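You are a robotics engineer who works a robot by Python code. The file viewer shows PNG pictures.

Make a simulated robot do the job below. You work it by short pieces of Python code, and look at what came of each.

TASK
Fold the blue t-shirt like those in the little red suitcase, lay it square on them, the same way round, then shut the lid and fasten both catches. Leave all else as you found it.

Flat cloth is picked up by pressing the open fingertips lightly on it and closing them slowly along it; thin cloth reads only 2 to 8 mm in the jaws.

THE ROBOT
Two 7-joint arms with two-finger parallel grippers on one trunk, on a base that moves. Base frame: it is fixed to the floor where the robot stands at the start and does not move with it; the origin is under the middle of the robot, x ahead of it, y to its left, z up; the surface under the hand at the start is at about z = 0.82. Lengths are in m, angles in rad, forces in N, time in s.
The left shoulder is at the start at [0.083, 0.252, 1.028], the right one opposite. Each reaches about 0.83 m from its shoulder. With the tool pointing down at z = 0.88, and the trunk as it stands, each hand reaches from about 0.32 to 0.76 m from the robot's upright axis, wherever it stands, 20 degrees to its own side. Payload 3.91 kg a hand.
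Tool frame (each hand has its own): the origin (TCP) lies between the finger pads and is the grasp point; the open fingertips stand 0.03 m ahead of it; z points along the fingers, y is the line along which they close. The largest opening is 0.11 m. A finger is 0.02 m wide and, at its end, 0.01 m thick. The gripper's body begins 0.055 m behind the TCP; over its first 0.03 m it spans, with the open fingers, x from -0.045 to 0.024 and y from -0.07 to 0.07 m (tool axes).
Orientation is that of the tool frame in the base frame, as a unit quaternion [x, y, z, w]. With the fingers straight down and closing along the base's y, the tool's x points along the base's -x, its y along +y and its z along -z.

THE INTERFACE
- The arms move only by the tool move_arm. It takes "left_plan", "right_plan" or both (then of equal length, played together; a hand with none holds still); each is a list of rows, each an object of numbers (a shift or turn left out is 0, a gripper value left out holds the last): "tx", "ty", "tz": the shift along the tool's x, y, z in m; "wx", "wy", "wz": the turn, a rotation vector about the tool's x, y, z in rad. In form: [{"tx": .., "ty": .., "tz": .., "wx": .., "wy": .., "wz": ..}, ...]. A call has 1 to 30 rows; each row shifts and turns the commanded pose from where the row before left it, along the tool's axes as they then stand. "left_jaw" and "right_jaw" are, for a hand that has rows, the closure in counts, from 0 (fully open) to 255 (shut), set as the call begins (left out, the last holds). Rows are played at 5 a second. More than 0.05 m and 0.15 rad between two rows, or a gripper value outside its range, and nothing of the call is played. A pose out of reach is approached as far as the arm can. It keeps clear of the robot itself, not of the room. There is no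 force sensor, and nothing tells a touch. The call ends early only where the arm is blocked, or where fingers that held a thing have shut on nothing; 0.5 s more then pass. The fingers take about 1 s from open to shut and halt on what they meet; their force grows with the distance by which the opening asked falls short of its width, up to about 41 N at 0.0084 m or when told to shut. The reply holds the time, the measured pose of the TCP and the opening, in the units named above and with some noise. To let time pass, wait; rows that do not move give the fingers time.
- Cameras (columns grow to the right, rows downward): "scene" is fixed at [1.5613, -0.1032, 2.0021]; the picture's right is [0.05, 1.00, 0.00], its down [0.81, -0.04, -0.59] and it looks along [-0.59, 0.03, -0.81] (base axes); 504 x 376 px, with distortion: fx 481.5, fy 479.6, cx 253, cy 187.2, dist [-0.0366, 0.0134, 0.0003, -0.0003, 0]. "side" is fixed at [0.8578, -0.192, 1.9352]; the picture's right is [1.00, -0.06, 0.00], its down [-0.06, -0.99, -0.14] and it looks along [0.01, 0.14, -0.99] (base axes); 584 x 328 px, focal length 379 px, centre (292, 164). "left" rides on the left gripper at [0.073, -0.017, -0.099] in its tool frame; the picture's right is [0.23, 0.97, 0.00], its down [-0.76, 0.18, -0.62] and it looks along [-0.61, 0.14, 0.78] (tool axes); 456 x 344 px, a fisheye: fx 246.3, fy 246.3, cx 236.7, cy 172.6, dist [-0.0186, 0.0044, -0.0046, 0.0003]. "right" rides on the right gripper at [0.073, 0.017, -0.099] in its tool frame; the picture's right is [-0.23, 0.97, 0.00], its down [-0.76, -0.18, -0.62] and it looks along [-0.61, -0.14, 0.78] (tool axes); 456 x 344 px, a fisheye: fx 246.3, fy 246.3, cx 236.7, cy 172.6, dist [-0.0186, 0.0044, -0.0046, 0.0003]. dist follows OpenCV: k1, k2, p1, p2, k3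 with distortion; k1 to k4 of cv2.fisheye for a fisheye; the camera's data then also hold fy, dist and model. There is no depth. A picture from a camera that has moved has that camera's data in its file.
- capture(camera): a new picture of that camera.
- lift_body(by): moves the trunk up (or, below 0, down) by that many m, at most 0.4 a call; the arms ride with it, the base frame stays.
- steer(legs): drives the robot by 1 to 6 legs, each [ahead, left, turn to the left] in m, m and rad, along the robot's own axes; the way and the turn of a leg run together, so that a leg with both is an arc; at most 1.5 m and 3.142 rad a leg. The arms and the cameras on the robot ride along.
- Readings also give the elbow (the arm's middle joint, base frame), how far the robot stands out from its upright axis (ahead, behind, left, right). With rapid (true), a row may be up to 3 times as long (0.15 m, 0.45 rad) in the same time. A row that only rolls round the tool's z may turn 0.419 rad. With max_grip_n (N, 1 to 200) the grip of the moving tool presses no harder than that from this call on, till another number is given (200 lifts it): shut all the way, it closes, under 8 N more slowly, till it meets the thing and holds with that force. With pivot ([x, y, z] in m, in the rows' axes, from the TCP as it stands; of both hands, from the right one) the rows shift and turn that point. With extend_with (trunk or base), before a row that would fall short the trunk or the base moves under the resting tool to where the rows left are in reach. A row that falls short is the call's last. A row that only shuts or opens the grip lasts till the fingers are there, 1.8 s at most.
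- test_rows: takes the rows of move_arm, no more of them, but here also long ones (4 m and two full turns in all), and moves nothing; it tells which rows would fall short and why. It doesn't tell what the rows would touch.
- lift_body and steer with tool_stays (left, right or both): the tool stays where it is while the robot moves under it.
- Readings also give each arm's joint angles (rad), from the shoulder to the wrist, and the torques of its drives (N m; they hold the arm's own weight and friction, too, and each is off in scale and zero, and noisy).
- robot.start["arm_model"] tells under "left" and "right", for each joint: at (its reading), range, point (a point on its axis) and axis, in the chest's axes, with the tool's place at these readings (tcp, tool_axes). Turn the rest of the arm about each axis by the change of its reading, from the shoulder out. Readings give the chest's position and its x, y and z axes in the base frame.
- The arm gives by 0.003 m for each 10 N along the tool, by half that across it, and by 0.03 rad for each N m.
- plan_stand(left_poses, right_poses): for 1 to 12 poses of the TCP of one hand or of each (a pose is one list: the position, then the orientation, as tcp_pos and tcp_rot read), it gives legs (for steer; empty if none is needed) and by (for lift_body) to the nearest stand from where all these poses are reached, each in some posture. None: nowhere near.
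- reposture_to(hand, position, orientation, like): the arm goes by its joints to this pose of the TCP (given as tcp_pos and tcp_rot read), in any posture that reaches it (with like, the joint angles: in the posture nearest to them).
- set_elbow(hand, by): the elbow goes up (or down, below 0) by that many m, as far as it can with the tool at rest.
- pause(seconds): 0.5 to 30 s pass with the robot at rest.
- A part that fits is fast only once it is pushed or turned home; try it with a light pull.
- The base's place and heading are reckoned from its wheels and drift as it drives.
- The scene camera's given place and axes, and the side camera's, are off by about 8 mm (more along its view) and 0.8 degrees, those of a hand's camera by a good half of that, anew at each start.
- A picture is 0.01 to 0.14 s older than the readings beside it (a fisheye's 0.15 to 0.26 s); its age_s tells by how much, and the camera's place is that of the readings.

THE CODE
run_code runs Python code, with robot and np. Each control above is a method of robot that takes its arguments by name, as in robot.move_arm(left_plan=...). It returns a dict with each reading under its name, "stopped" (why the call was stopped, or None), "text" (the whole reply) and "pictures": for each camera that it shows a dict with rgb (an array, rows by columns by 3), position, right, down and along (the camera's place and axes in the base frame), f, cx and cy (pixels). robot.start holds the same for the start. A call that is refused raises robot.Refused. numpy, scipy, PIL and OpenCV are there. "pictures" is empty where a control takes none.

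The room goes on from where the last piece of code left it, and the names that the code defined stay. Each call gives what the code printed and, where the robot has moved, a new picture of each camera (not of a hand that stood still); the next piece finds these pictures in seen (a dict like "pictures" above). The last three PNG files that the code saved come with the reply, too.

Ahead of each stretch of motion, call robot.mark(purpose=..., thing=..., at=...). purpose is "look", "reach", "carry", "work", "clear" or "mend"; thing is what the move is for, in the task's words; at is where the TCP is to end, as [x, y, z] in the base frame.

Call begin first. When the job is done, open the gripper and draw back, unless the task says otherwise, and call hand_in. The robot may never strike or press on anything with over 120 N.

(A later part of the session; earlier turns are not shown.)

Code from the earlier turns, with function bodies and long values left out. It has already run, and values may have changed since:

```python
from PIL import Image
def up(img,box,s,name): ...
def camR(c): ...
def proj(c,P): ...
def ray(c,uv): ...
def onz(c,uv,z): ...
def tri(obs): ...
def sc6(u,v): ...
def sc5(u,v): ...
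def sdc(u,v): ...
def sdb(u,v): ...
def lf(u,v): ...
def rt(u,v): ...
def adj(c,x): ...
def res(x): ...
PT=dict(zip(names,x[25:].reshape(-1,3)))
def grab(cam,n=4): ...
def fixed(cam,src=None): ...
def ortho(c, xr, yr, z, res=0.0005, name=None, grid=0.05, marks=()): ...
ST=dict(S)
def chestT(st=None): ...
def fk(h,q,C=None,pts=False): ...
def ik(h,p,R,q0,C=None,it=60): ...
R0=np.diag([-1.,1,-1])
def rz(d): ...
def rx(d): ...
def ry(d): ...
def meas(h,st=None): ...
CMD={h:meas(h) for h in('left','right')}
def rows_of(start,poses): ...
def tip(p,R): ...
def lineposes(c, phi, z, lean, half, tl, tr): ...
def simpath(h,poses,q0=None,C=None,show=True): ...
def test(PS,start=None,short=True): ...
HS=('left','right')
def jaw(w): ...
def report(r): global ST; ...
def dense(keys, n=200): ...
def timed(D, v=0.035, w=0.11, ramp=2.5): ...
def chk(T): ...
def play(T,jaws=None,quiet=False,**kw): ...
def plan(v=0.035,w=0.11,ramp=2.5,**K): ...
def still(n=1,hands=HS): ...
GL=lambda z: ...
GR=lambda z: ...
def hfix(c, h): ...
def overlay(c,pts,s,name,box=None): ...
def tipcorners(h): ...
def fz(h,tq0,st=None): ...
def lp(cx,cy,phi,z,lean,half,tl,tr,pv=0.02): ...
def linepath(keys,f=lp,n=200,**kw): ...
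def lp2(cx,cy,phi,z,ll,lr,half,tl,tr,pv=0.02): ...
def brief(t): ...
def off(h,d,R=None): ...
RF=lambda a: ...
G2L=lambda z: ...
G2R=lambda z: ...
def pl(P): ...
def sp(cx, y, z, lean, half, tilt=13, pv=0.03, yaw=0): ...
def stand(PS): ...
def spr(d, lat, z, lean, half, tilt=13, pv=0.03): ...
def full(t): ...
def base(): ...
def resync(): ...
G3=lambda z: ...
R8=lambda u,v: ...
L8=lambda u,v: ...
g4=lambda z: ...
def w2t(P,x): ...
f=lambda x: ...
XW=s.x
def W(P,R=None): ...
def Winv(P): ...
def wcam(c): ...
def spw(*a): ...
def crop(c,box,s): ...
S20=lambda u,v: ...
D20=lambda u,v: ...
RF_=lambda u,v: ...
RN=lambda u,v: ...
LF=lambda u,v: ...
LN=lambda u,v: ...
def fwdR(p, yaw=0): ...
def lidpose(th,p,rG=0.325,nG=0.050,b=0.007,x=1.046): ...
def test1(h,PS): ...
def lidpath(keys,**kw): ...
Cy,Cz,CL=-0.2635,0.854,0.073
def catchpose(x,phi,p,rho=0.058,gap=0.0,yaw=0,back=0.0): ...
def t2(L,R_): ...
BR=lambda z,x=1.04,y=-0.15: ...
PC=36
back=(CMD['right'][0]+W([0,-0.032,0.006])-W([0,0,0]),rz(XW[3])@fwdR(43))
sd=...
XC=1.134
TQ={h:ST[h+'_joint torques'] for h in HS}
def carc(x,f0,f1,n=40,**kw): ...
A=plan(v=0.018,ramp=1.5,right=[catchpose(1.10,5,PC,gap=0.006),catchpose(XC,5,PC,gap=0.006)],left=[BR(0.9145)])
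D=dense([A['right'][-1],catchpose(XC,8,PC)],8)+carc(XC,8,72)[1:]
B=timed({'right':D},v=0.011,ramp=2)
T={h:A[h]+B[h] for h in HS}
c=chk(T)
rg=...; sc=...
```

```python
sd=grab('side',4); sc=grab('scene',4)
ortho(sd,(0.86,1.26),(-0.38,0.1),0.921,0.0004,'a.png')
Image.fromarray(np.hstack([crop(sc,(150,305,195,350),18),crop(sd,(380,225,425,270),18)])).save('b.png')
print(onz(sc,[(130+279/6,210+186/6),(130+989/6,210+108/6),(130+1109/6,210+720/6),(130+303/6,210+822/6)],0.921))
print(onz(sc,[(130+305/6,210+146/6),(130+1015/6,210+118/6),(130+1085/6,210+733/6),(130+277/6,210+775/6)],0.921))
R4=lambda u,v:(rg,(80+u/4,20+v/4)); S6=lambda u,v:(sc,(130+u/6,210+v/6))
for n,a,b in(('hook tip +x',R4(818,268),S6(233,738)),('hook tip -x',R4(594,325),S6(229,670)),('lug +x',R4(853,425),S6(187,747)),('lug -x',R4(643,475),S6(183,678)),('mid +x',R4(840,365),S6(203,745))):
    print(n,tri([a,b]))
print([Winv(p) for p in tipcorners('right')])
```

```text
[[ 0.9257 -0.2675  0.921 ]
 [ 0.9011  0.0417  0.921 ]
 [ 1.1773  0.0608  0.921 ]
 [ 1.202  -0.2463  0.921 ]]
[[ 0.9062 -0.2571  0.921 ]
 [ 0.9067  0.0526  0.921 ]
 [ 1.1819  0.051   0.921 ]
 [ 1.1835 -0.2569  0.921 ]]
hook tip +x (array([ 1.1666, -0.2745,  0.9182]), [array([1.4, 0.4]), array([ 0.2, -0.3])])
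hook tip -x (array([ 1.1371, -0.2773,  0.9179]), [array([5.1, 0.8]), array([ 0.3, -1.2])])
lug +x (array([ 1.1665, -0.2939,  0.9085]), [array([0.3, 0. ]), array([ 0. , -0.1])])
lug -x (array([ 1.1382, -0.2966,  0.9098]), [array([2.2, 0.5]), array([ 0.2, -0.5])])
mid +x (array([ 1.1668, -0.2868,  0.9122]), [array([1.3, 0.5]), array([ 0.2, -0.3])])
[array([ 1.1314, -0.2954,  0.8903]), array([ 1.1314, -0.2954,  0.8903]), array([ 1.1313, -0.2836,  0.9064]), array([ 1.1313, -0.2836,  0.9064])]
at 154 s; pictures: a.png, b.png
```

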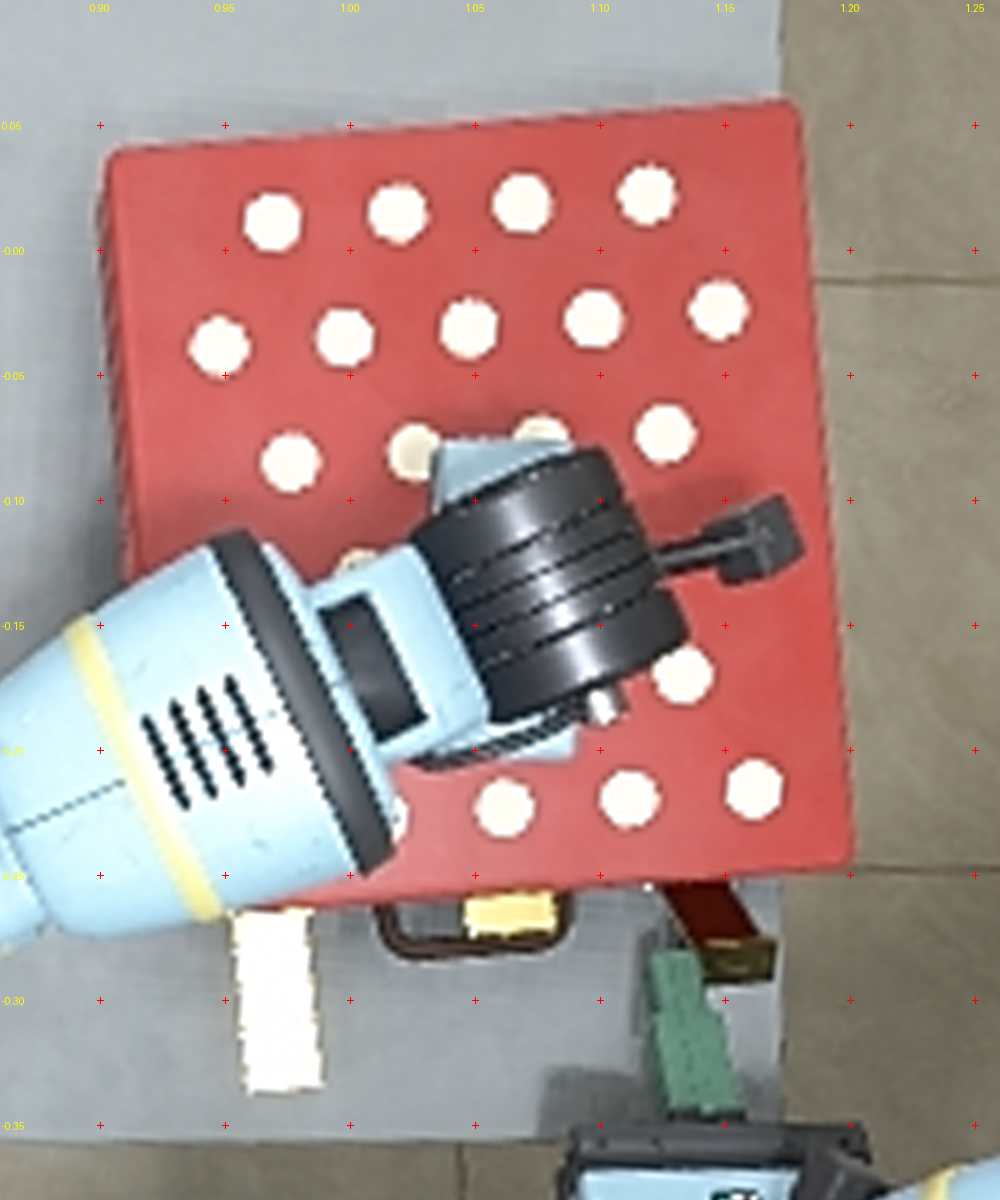

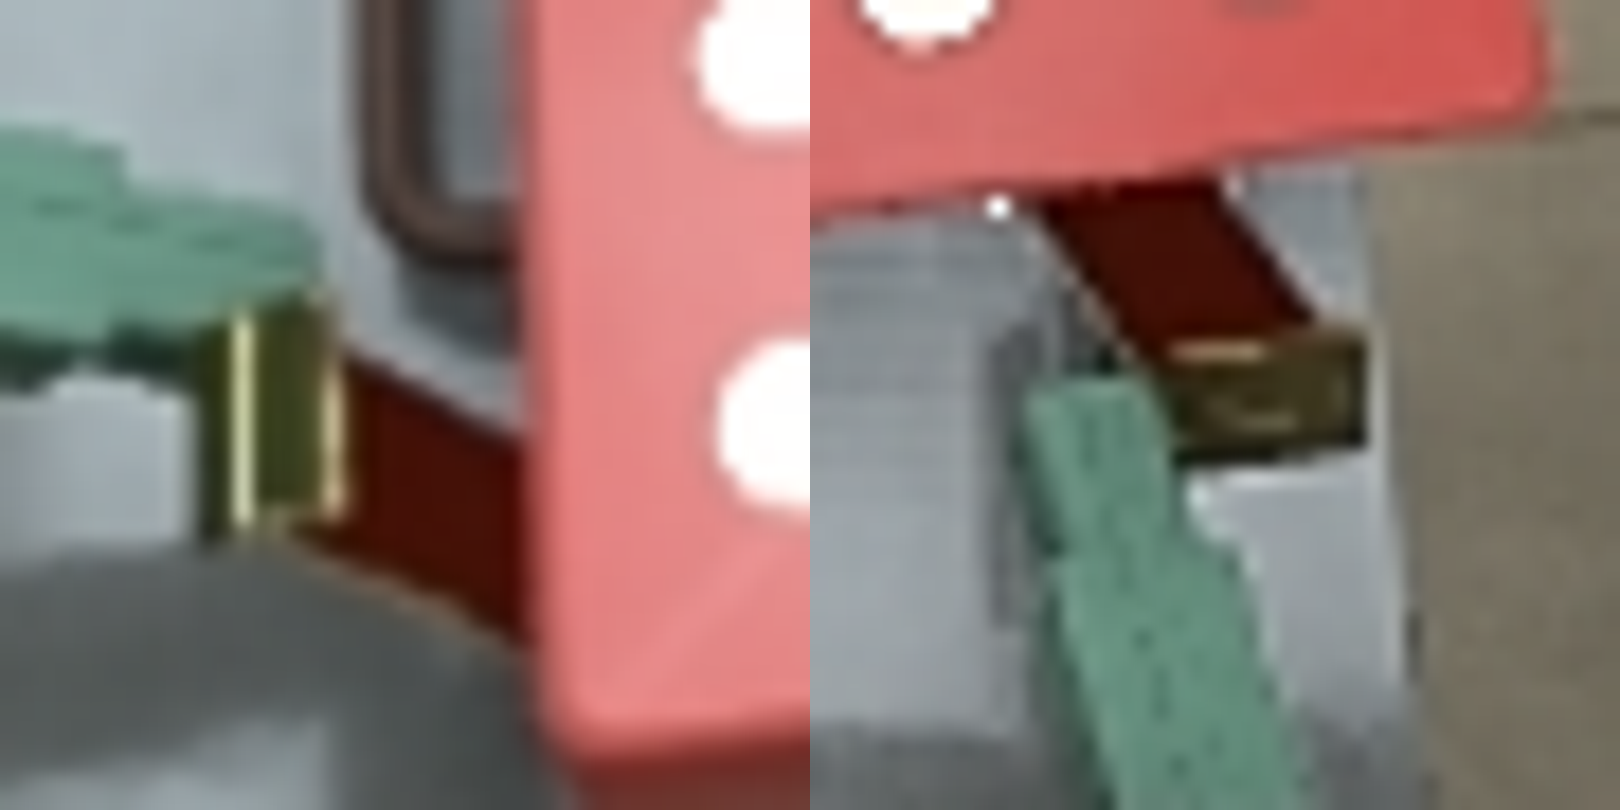

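```python
KC={'c0':np.array([1.0446,-0.1026,0]),'c1':np.array([1.0505,-0.1028,0]),'a':4.3}
def KW(P,R): return W(rz(KC['a'])@(np.array(P,float)-KC['c0'])+KC['c1'],rz(KC['a'])@R)
Cy,Cz=-0.263,0.853
def cpose(x,phi,p,rho=0.053,gap=0.0,back=0.0,push=0.0):
    f=np.radians(phi); er=np.array([0,-np.cos(f),np.sin(f)]); eo=np.array([0,-np.sin(f),-np.cos(f)])
    o=gap+max(0.002,0.012-(0.070-rho)*np.tan(np.radians(phi-p)))
    R=fwdR(p); E=np.array([x,Cy,Cz])+rho*er+o*eo-back*R[:,2]+np.array([0,push,0])
    return KW(E-0.01*R[:,0]-0.03*R[:,2],R)
dW=lambda d: W(d)-W([0,0,0])
robot.mark(purpose='mend',thing='catch',at=[float(a) for a in cpose(1.135,55,34,gap=0.008)[0]])
r0=CMD['right']
T=plan(v=0.012,ramp=1.5,right=[(r0[0]+dW([-0.007,-0.002,-0.001]),r0[1]),(r0[0]+dW([-0.007,-0.024,-0.016]),r0[1]),cpose(1.135,55,34,gap=0.010)],
       left=[BR(0.921,1.044),BR(0.934,1.07),BR(0.931,1.132)])
T['left'].append(BR(0.924,1.136)); T['right'].append(T['right'][-1])
c=chk(T); print(len(T['right']),c[:300],[np.round(Winv(p+0.03*R[:,2]+0.01*R[:,0]),3) for p,R in T['right']])
if 'every row' in c:
    r=play(T)
    rg=wcam(hfix(grab('right',3),'right')); sc=grab('scene',3); sd=grab('side',3)
    overlay(rg,[],4,'a.png',box=(80,20,400,250))
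    Image.fromarray(np.hstack([crop(sc,(140,300,200,360),14),crop(sd,(370,220,430,280),14)])).save('b.png')
```

```text
11 right hand would fall short: row 10 (row 10: joint 3, 4 at its end (1 is at the shoulder); short by 0.003 m and 0.0 rad; the last pose is in reach with the trunk moved by 0.05 m; with extend_with the robot looks for a place from which the rows are in reach) [array([ 1.13 , -0.284,  0.908]), array([ 1.127, -0.29 ,  0.905]), array([ 1.127, -0.301,  0.898]), array([ 1.127, -0.307,  0.893]), array([ 1.129, -0.307,  0.891]), array([ 1.135, -0.306,  0.889]), array([ 1.141, -0.305,  0.888]), array([ 1.147, -0.303,  0.888]), array([ 1.154, -0.3  ,  0.888]), array([ 1.156, -0.299,  0.888]), array([ 1.156, -0.299,  0.888])]
at 154 s; pictures: scene, side
```

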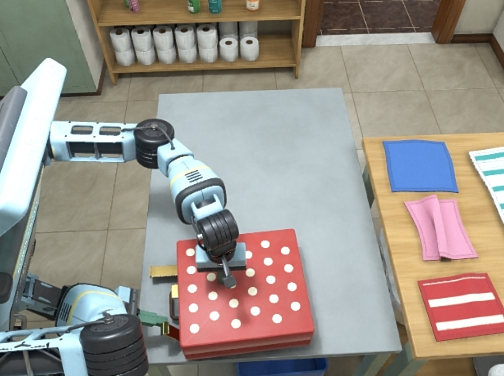

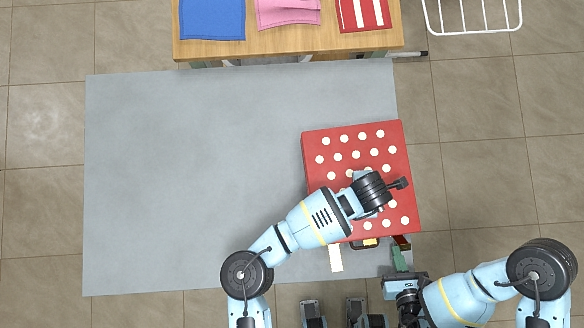

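```python
import inspect
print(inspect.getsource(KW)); print(Cy,Cz)
cs=grab('scene'); cd=grab('side'); cr=grab('right',2); cl=grab('left',2)
Image.fromarray(cs['rgb']).resize((1008,752),Image.BICUBIC).save('a.png')
Image.fromarray(cd['rgb']).resize((1168,656),Image.BICUBIC).save('b.png')
Image.fromarray(np.hstack([cl['rgb'],cr['rgb']])).resize((1824,688),Image.BICUBIC).save('c.png')
print({k:v for k,v in ST.items() if k!='text'})
```

```text
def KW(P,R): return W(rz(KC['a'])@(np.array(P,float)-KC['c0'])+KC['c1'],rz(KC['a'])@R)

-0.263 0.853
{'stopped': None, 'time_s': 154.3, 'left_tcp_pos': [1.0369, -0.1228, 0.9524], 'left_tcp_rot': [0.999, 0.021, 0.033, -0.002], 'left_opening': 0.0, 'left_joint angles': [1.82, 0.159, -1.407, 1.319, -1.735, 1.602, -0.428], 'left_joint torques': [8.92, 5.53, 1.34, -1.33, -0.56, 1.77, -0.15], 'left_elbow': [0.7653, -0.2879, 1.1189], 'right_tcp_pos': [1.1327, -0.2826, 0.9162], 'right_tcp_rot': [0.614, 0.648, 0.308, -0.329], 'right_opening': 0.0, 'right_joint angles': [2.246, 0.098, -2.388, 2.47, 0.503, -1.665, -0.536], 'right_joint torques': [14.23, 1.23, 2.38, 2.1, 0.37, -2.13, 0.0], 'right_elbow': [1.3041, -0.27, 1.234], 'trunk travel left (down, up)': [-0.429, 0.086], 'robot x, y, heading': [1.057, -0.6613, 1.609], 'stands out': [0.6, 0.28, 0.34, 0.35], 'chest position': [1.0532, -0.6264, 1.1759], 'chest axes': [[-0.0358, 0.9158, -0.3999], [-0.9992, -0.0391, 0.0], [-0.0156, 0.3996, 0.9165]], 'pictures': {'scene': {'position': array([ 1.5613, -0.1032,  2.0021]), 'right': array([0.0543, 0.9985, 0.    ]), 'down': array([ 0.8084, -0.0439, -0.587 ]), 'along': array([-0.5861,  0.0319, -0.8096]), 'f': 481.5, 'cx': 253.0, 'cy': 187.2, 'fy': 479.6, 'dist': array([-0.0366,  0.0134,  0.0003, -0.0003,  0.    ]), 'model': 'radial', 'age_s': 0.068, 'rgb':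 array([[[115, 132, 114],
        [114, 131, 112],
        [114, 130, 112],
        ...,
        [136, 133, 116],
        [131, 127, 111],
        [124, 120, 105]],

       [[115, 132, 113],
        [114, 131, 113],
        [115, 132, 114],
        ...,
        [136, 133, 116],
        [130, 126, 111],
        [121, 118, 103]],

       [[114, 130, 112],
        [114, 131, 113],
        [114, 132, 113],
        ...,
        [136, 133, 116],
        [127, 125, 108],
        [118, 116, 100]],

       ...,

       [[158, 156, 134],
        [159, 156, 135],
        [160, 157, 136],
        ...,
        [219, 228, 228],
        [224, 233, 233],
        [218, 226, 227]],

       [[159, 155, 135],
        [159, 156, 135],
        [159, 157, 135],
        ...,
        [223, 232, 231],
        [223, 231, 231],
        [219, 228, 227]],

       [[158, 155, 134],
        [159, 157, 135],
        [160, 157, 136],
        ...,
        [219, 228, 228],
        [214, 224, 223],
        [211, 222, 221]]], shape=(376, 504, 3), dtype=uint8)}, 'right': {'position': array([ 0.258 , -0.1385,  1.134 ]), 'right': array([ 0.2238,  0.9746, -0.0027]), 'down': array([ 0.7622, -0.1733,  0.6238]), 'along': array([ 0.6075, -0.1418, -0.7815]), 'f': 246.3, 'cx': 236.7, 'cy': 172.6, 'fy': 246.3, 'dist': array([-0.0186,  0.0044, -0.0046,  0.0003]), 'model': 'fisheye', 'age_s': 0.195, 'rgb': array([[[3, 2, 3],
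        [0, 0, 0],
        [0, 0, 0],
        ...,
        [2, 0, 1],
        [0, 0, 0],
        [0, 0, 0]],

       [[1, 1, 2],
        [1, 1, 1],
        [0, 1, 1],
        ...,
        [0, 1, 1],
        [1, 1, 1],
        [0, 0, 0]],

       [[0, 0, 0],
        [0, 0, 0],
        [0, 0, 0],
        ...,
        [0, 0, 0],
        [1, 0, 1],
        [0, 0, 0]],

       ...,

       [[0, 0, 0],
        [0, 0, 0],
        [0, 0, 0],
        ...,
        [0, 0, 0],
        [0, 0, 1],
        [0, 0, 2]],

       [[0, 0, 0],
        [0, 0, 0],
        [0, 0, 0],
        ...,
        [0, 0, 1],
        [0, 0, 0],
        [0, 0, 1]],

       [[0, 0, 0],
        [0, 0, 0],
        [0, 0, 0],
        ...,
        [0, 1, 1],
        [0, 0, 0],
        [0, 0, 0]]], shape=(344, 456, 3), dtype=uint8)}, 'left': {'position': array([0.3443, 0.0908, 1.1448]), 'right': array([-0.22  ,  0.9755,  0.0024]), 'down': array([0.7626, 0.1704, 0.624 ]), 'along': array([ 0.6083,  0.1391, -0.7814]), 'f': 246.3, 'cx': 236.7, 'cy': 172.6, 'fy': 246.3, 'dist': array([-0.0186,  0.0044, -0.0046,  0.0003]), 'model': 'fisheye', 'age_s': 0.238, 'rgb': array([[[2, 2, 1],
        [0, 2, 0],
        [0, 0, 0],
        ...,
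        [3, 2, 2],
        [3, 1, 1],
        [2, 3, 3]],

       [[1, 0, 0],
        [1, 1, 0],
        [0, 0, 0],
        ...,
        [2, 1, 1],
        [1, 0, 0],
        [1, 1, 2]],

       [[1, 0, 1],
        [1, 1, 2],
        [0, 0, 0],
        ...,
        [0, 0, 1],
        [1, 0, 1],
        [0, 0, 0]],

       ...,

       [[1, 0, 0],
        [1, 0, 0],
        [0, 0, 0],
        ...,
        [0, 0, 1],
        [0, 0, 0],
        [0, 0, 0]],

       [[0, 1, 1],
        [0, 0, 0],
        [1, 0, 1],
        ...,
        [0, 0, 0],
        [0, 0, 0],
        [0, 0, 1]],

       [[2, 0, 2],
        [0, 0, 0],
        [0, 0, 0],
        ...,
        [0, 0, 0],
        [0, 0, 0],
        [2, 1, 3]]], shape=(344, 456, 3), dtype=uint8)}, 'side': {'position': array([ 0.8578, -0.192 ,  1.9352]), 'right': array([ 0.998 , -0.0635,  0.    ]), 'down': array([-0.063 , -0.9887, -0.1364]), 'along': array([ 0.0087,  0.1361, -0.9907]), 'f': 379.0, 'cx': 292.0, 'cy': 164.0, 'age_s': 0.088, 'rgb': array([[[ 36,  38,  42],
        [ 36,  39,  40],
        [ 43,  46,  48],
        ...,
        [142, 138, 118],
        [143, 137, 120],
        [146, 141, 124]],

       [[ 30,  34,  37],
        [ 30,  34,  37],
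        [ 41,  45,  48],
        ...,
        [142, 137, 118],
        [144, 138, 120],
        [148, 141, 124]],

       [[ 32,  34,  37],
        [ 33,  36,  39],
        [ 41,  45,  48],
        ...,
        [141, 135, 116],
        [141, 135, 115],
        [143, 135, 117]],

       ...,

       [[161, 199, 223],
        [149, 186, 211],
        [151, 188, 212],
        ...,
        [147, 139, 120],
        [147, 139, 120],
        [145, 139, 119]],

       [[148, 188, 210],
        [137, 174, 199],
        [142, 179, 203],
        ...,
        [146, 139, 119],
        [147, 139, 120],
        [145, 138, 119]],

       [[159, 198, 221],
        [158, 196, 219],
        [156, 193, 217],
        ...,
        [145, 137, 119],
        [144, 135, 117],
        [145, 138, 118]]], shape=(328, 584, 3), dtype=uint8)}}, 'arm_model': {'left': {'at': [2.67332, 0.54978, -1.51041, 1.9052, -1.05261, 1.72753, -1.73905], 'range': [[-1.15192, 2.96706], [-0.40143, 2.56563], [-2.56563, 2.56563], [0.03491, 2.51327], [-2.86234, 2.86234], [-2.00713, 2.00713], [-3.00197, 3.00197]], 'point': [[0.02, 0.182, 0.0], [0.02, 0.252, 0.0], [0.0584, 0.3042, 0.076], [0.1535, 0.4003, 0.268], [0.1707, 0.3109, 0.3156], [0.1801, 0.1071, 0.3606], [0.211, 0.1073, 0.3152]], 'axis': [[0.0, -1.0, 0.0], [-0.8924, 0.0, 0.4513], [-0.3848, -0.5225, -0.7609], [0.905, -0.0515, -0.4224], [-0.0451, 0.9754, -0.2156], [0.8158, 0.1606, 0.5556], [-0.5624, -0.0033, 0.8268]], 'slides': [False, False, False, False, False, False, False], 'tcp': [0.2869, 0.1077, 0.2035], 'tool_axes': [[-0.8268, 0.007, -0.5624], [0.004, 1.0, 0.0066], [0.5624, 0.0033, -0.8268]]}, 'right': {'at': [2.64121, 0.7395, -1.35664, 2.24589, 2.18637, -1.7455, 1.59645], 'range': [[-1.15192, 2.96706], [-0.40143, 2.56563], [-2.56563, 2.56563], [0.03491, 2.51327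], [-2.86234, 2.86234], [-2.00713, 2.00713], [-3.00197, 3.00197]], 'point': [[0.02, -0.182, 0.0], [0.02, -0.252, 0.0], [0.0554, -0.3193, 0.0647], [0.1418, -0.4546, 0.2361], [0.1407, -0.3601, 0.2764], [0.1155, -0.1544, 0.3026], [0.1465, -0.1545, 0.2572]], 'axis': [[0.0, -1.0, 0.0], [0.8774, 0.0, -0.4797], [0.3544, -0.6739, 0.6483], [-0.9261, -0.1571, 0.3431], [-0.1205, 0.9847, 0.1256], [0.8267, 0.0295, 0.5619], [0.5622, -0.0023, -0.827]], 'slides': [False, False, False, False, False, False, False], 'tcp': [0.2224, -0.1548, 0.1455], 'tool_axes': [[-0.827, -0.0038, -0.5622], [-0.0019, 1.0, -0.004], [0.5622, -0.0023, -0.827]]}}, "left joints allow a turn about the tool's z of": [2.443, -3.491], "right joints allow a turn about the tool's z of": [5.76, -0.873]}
at 154 s; pictures: a.png, b.png, c.png
```

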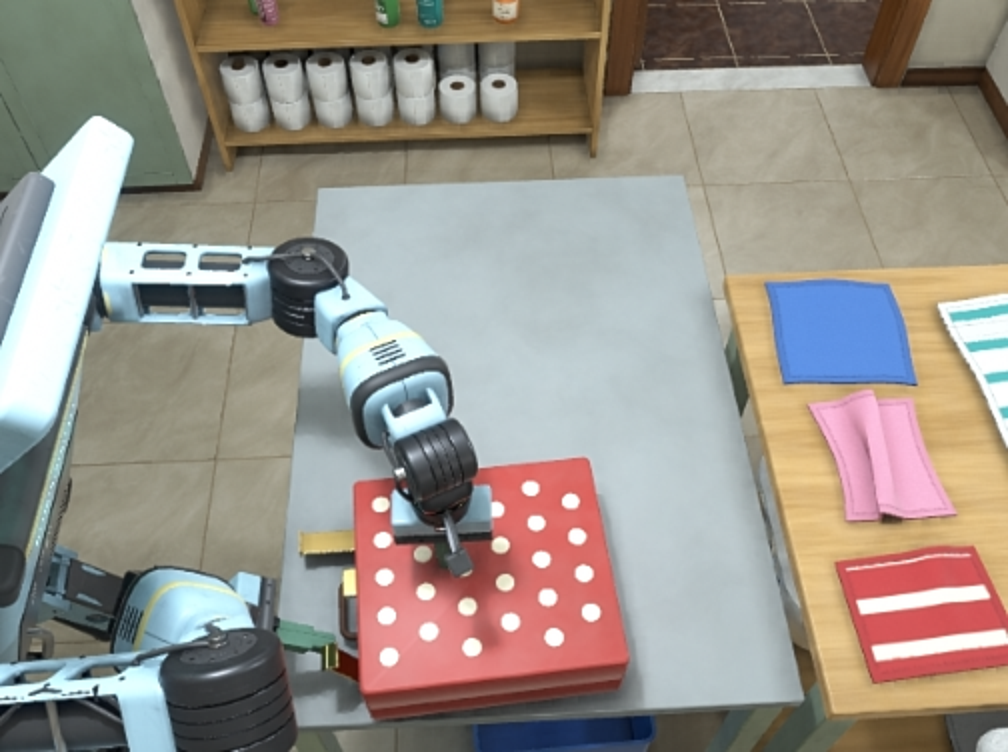

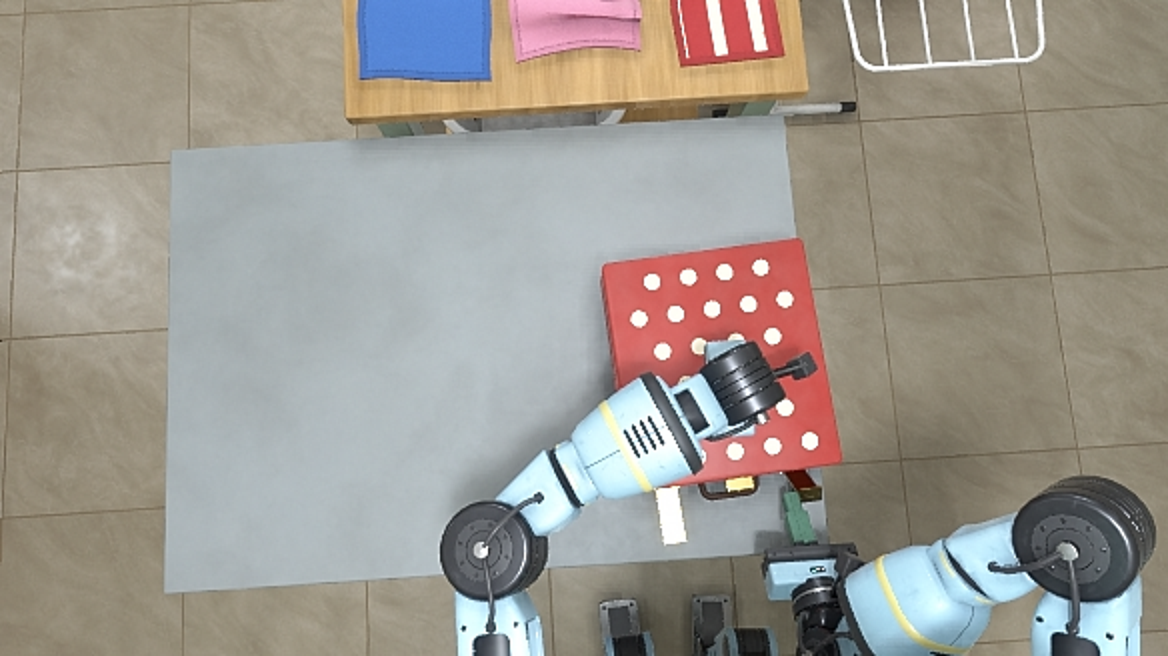

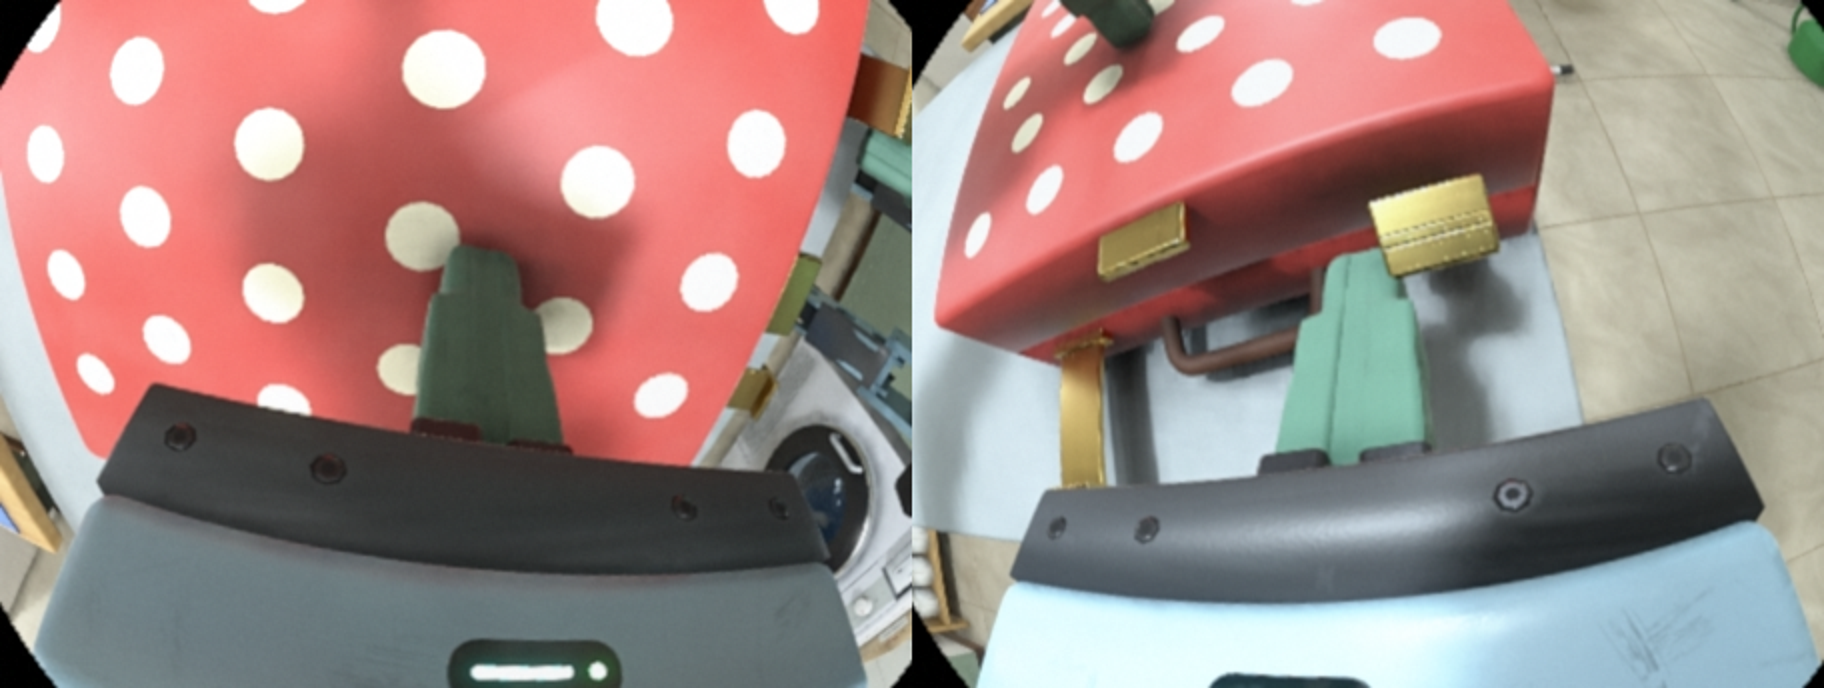

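```python
def cpose(x,phi,p,rho=0.053,gap=0.0,back=0.0,push=0.0,yaw=0.0):
    f=np.radians(phi); er=np.array([0,-np.cos(f),np.sin(f)]); eo=np.array([0,-np.sin(f),-np.cos(f)])
    o=gap+max(0.002,0.012-(0.070-rho)*np.tan(np.radians(phi-p)))
    R=fwdR(p,yaw); E=np.array([x,Cy,Cz])+rho*er+o*eo-back*R[:,2]+np.array([0,push,0])
    return KW(E-0.01*R[:,0]-0.03*R[:,2],R)
def upE(pose): return Winv(pose[0]+0.01*pose[1][:,0]+0.03*pose[1][:,2])
print('now',upE(CMD['right']),upE(meas('right')))
for p,yw in[(36,-4.3),(38,-4.3),(40,-4.3)]:
    p0,Rr=CMD['right']
    k1=(p0+dW([-0.006,-0.002,0]),Rr)
    k2=cpose(1.135-0.030,63,p,gap=0.004,back=0.016,yaw=yw)
    k3=cpose(1.135-0.004,63,p,gap=0.004,back=0.016,yaw=yw)
    k4=cpose(1.135,64,p,gap=0.0,back=0.0,yaw=yw)
    k5=cpose(1.135,74,p,yaw=yw); k6=cpose(1.135,82,p,yaw=yw); k7=cpose(1.135,90,p,yaw=yw,push=0.01)
    Rk=[k1,k2,k3,k4,k5,k6,k7]
    print(p,[np.round(upE(k),3) for k in Rk])
    Lk=[BR(0.93),BR(0.935,1.09),BR(0.93,1.138),BR(0.912,1.138)]+[BR(0.912,1.138)]*3
    print(t2(Lk,Rk))
```

```text
now [ 1.134  -0.2833  0.9085] [ 1.1313 -0.2836  0.9064]
36 [array([ 1.128, -0.285,  0.909]), array([ 1.125, -0.302,  0.906]), array([ 1.151, -0.3  ,  0.906]), array([ 1.155, -0.282,  0.899]), array([ 1.154, -0.272,  0.903]), array([ 1.153, -0.265,  0.905]), array([ 1.152, -0.248,  0.906])]
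right: row 3 (row 3: joint 4 at its end (1 is at the shoulder); short by 0.01 m and 0.0 rad; another posture of the arm reaches the last pose
38 [array([ 1.128, -0.285,  0.909]), array([ 1.125, -0.302,  0.906]), array([ 1.151, -0.3  ,  0.906]), array([ 1.155, -0.282,  0.899]), array([ 1.154, -0.272,  0.903]), array([ 1.153, -0.265,  0.905]), array([ 1.152, -0.248,  0.906])]
right: row 3 (row 3: joint 4 at its end (1 is at the shoulder); short by 0.013 m and 0.0 rad; another posture of the arm reaches the last pose
40 [array([ 1.128, -0.285,  0.909]), array([ 1.125, -0.302,  0.907]), array([ 1.151, -0.3  ,  0.907]), array([ 1.155, -0.283,  0.899]), array([ 1.154, -0.272,  0.903]), array([ 1.153, -0.265,  0.905]), array([ 1.152, -0.248,  0.906])]
right: row 3 (row 3: joint 4 at its end (1 is at the shoulder); short by 0.014 m and 0.0 rad; another posture of the arm reaches the last pose
at 154 s; pictures: scene, side
```

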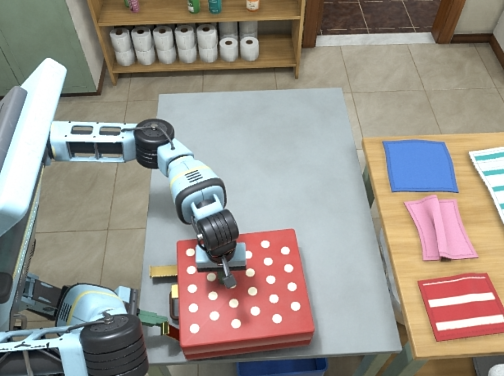

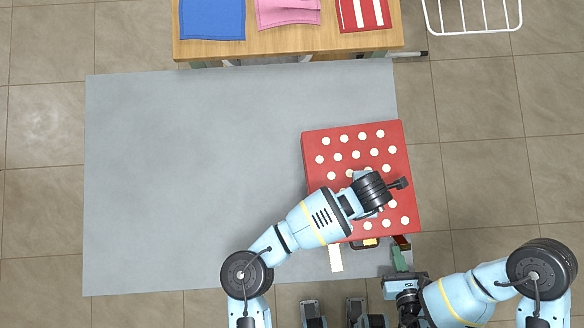

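```python
for p,yw in[(28,-4.3),(24,-4.3),(28,-8),(24,-6),(20,-4.3),(20,0)]:
    p0,Rr=CMD['right']
    k1=(p0+dW([-0.006,-0.002,0]),Rr)
    k2=cpose(1.135-0.030,63,(p+36)/2,gap=0.004,back=0.014,yaw=yw)
    k3=cpose(1.135-0.004,63,p,gap=0.004,back=0.015,yaw=yw)
    k4=cpose(1.135,64,p,gap=0.0,back=0.0,yaw=yw)
    k5=cpose(1.135,74,p,yaw=yw); k6=cpose(1.135,82,p,yaw=yw); k7=cpose(1.135,90,p,yaw=yw,push=0.01)
    Rk=[k1,k2,k3,k4,k5,k6,k7]
    print(p,yw,[np.round(upE(k),3) for k in Rk[1:4]])
    Lk=[BR(0.93),BR(0.935,1.09),BR(0.93,1.138),BR(0.912,1.138)]+[BR(0.912,1.138)]*3
    print(t2(Lk,Rk))
```

```text
28 -4.3 [array([ 1.125, -0.299,  0.905]), array([ 1.151, -0.299,  0.905]), array([ 1.155, -0.281,  0.9  ])]
everyevery row is in reach
24 -4.3 [array([ 1.125, -0.3  ,  0.904]), array([ 1.151, -0.299,  0.904]), array([ 1.155, -0.281,  0.9  ])]
everyevery row is in reach
28 -8 [array([ 1.124, -0.299,  0.905]), array([ 1.15 , -0.299,  0.905]), array([ 1.155, -0.281,  0.9  ])]
everyevery row is in reach
24 -6 [array([ 1.125, -0.3  ,  0.904]), array([ 1.15 , -0.299,  0.904]), array([ 1.155, -0.281,  0.9  ])]
everyevery row is in reach
20 -4.3 [array([ 1.125, -0.3  ,  0.904]), array([ 1.151, -0.3  ,  0.903]), array([ 1.155, -0.281,  0.9  ])]
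everyevery row is in reach
20 0 [array([ 1.126, -0.3  ,  0.904]), array([ 1.152, -0.3  ,  0.903]), array([ 1.155, -0.281,  0.9  ])]
everyevery row is in reach
at 154 s; pictures: scene, side
```

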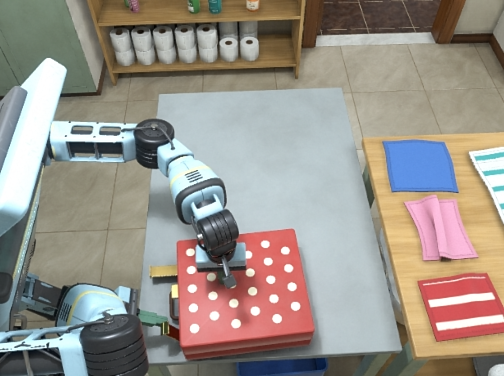

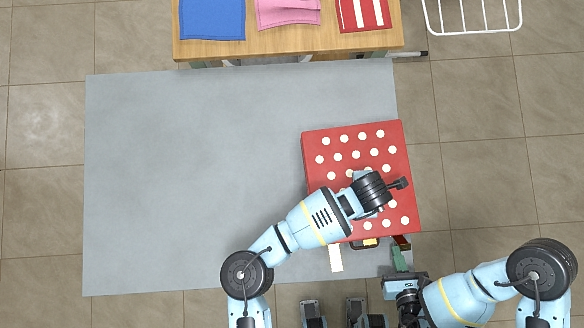

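```python
p,yw=22,-3
p0,Rr=CMD['right']
k1=(p0+dW([-0.006,-0.003,0]),Rr)
k2=cpose(1.135-0.030,63,27,gap=0.007,back=0.015,yaw=yw)
k3=cpose(1.135-0.003,63,p,gap=0.007,back=0.015,yaw=yw)
k4=cpose(1.135,64,p,yaw=yw)
k5=cpose(1.135,72,p,yaw=yw); k6=cpose(1.135,79,p,yaw=yw)
Rk=[k1,k2,k3,k4,k5,k6]
Lk=[BR(0.919),BR(0.936,1.055),BR(0.936,1.13),BR(0.921,1.143),BR(0.914,1.143),BR(0.913,1.143)]
T=plan(0.022,0.06,2,left=Lk,right=Rk); s=chk(T); print(len(T['left']),full(s))
if 'fall short' not in s:
    robot.mark(purpose='work',thing='right catch of the suitcase',at=list(map(float,k6[0])))
    r=play(T)
    print(upE(meas('right')))
    cr=grab('right',2); cd=grab('side'); cs=grab('scene')
    Image.fromarray(cr['rgb']).resize((1368,1032),Image.BICUBIC).save('a.png')
    ortho(cd,(0.85,1.28),(-0.40,0.12),0.921,0.0005,'b.png')
    Image.fromarray(crop(cs,(120,210,340,376),5)).save('c.png')
```

```text
11 everyevery row is in reach
left tip [ 1.1358 -0.1187  0.9223] err [-0.0004 -0.0001  0.0093] [ 0.001  0.004 -0.001] open 0.0 tq [8.06, -2.77, 2.18, 0.4, 0.28, -0.97, -0.15]
right tip [ 1.152  -0.2391  0.8951] err [-0.0008  0.0006 -0.0003] [ 0.001 -0.002  0.001] open 0.0 tq [4.57, -1.59, 2.68, 7.15, -0.96, 0.39, -0.11]
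t 159.8 chest [1.0526, -0.627, 1.1764]
[ 1.1528 -0.2674  0.9044]
at 160 s; pictures: scene, right, left, side, a.png, b.png, c.png
```

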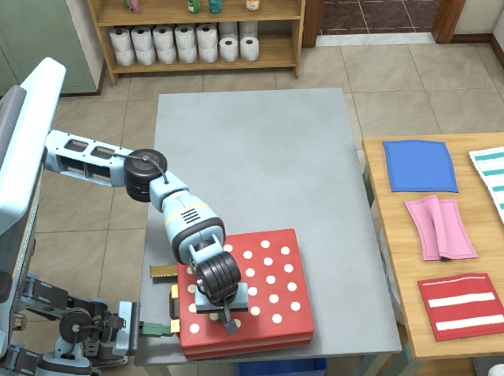

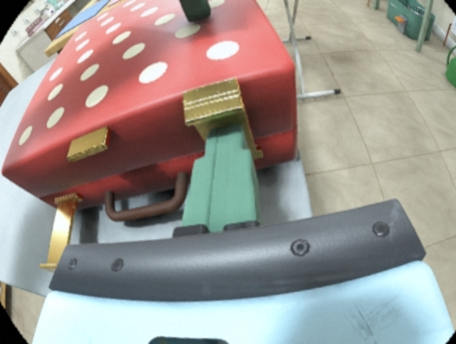

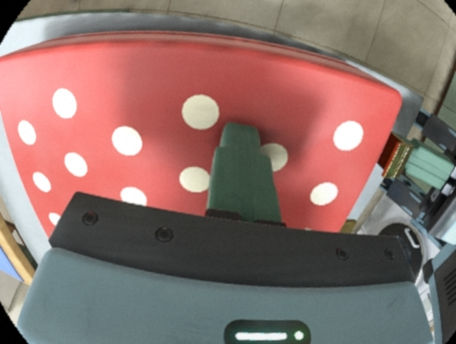

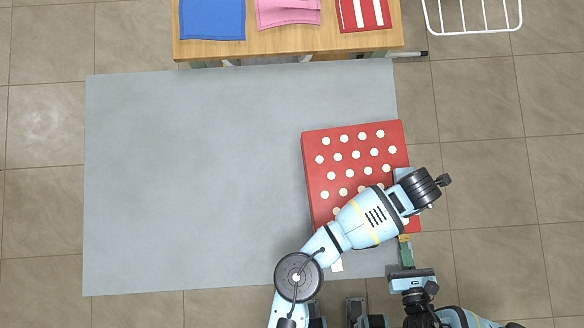

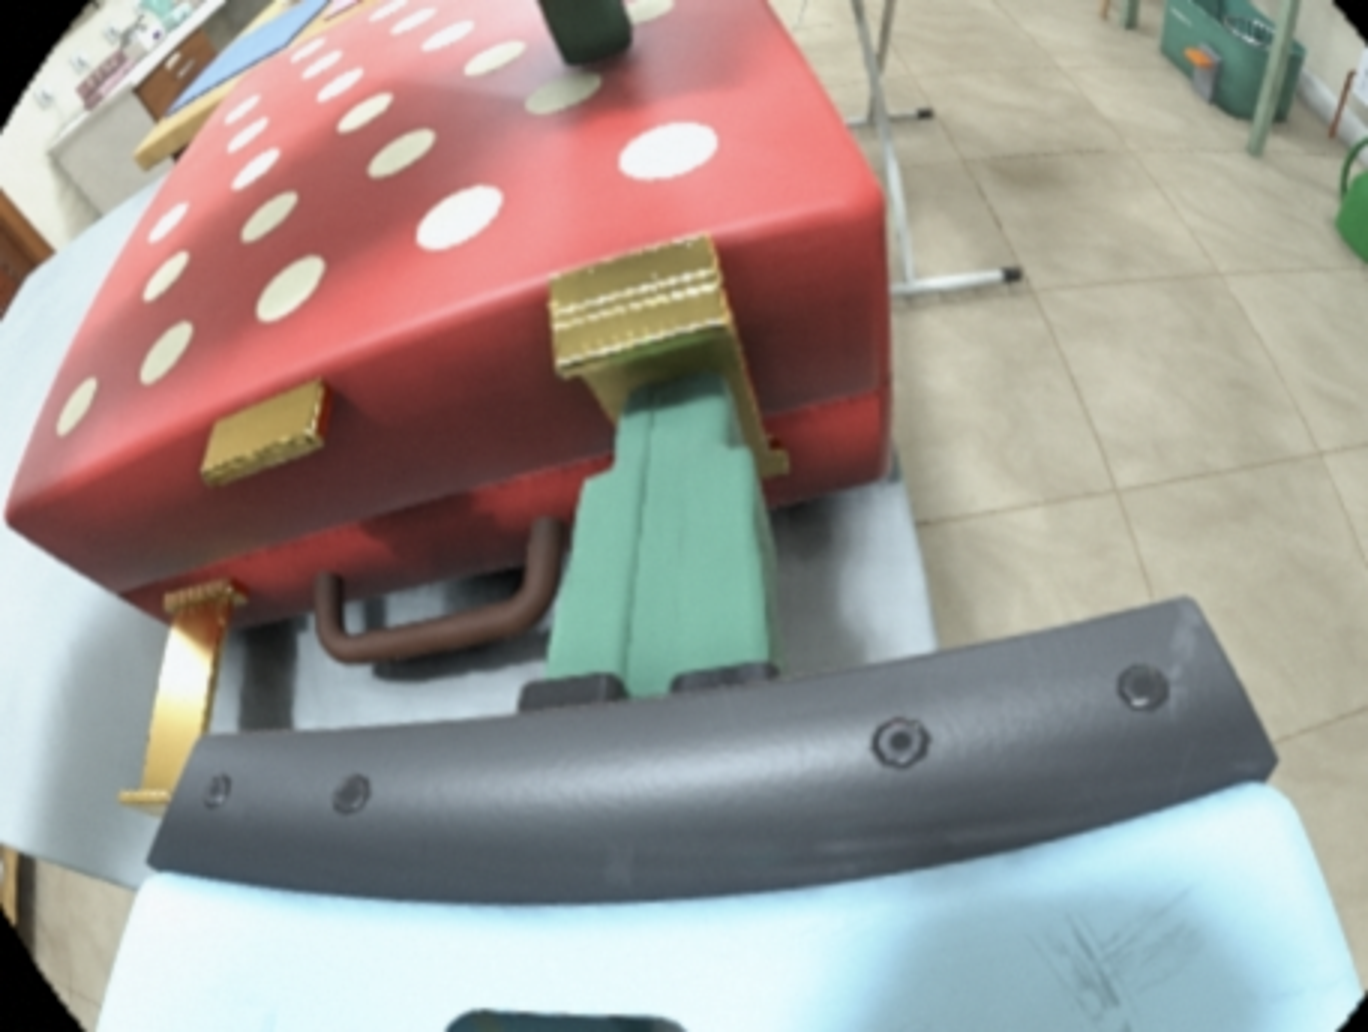

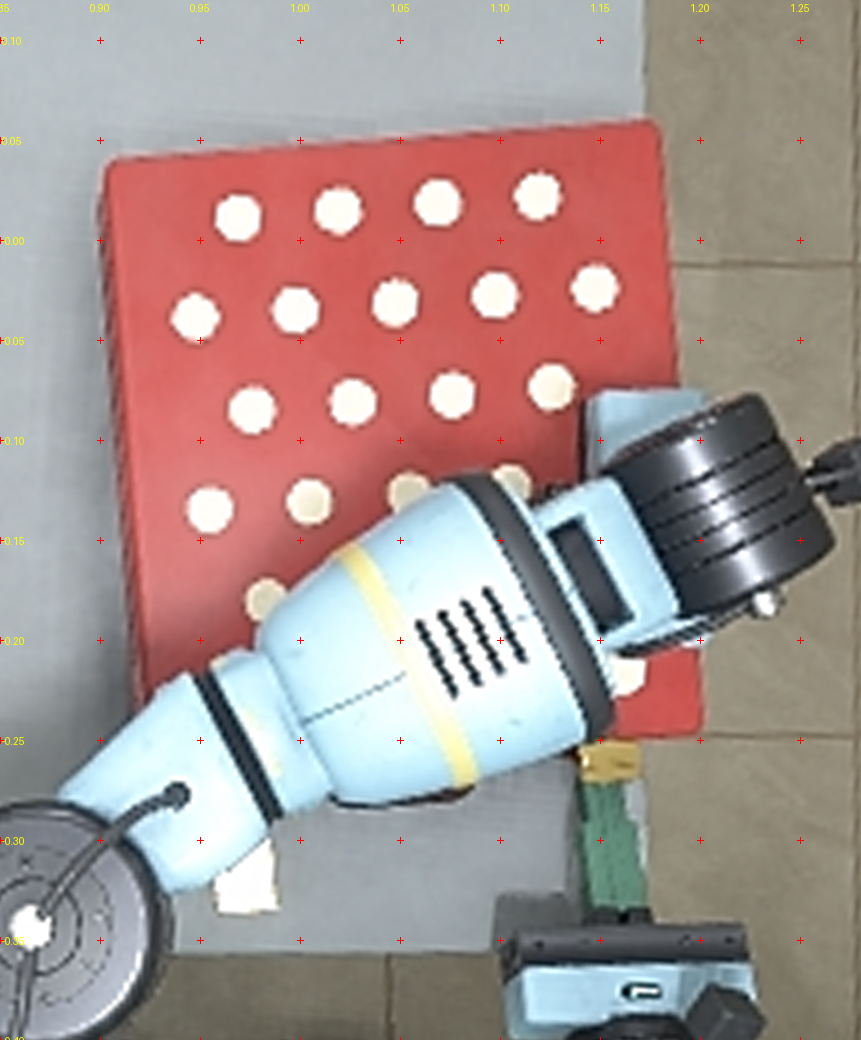

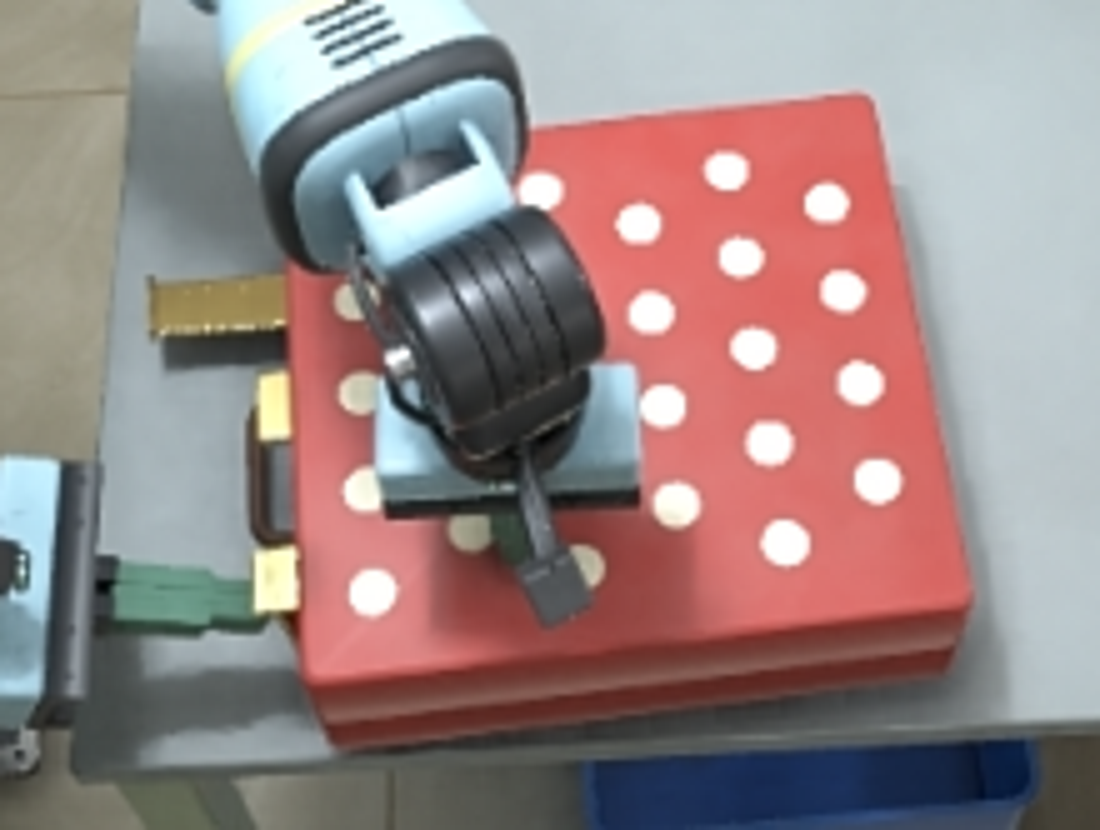

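```python
TQ['right']=ST['right_joint torques']
k=cpose(1.135,90,22,yaw=-3,push=0.004)
T=plan(0.006,0.06,1,right=[k]); print(len(T['right']))
robot.mark(purpose='work',thing='right catch of the suitcase',at=list(map(float,k[0])))
r=play(T); print(upE(CMD['right']),upE(meas('right')),fz('right',TQ['right']))
cr=grab('right',2); cd=grab('side'); cs=grab('scene')
Image.fromarray(cr['rgb']).resize((1368,1032),Image.BICUBIC).save('a.png')
ortho(cd,(0.85,1.28),(-0.40,0.12),0.921,0.0005,'b.png')
Image.fromarray(crop(cs,(120,210,340,376),5)).save('c.png')
```

```text
4
left tip [ 1.1359 -0.1185  0.9223] err [-0.0003 -0.      0.0093] [ 0.005  0.004 -0.001] open 0.0 tq [7.91, -2.91, 3.35, 1.65, 0.71, -0.64, -0.05]
right tip [ 1.1505 -0.2316  0.8969] err [-0.0005 -0.0058  0.0003] [-0.006  0.001  0.003] open 0.0 tq [9.9, -0.98, 6.26, 4.74, -1.67, 1.2, -0.07]
t 160.8 chest [1.0529, -0.6279, 1.1762]
[ 1.1525 -0.254   0.906 ] [ 1.1517 -0.2597  0.9062] [  2.3562 -18.6036   0.8452]
at 161 s; pictures: scene, right, side, a.png, b.png, c.png
```

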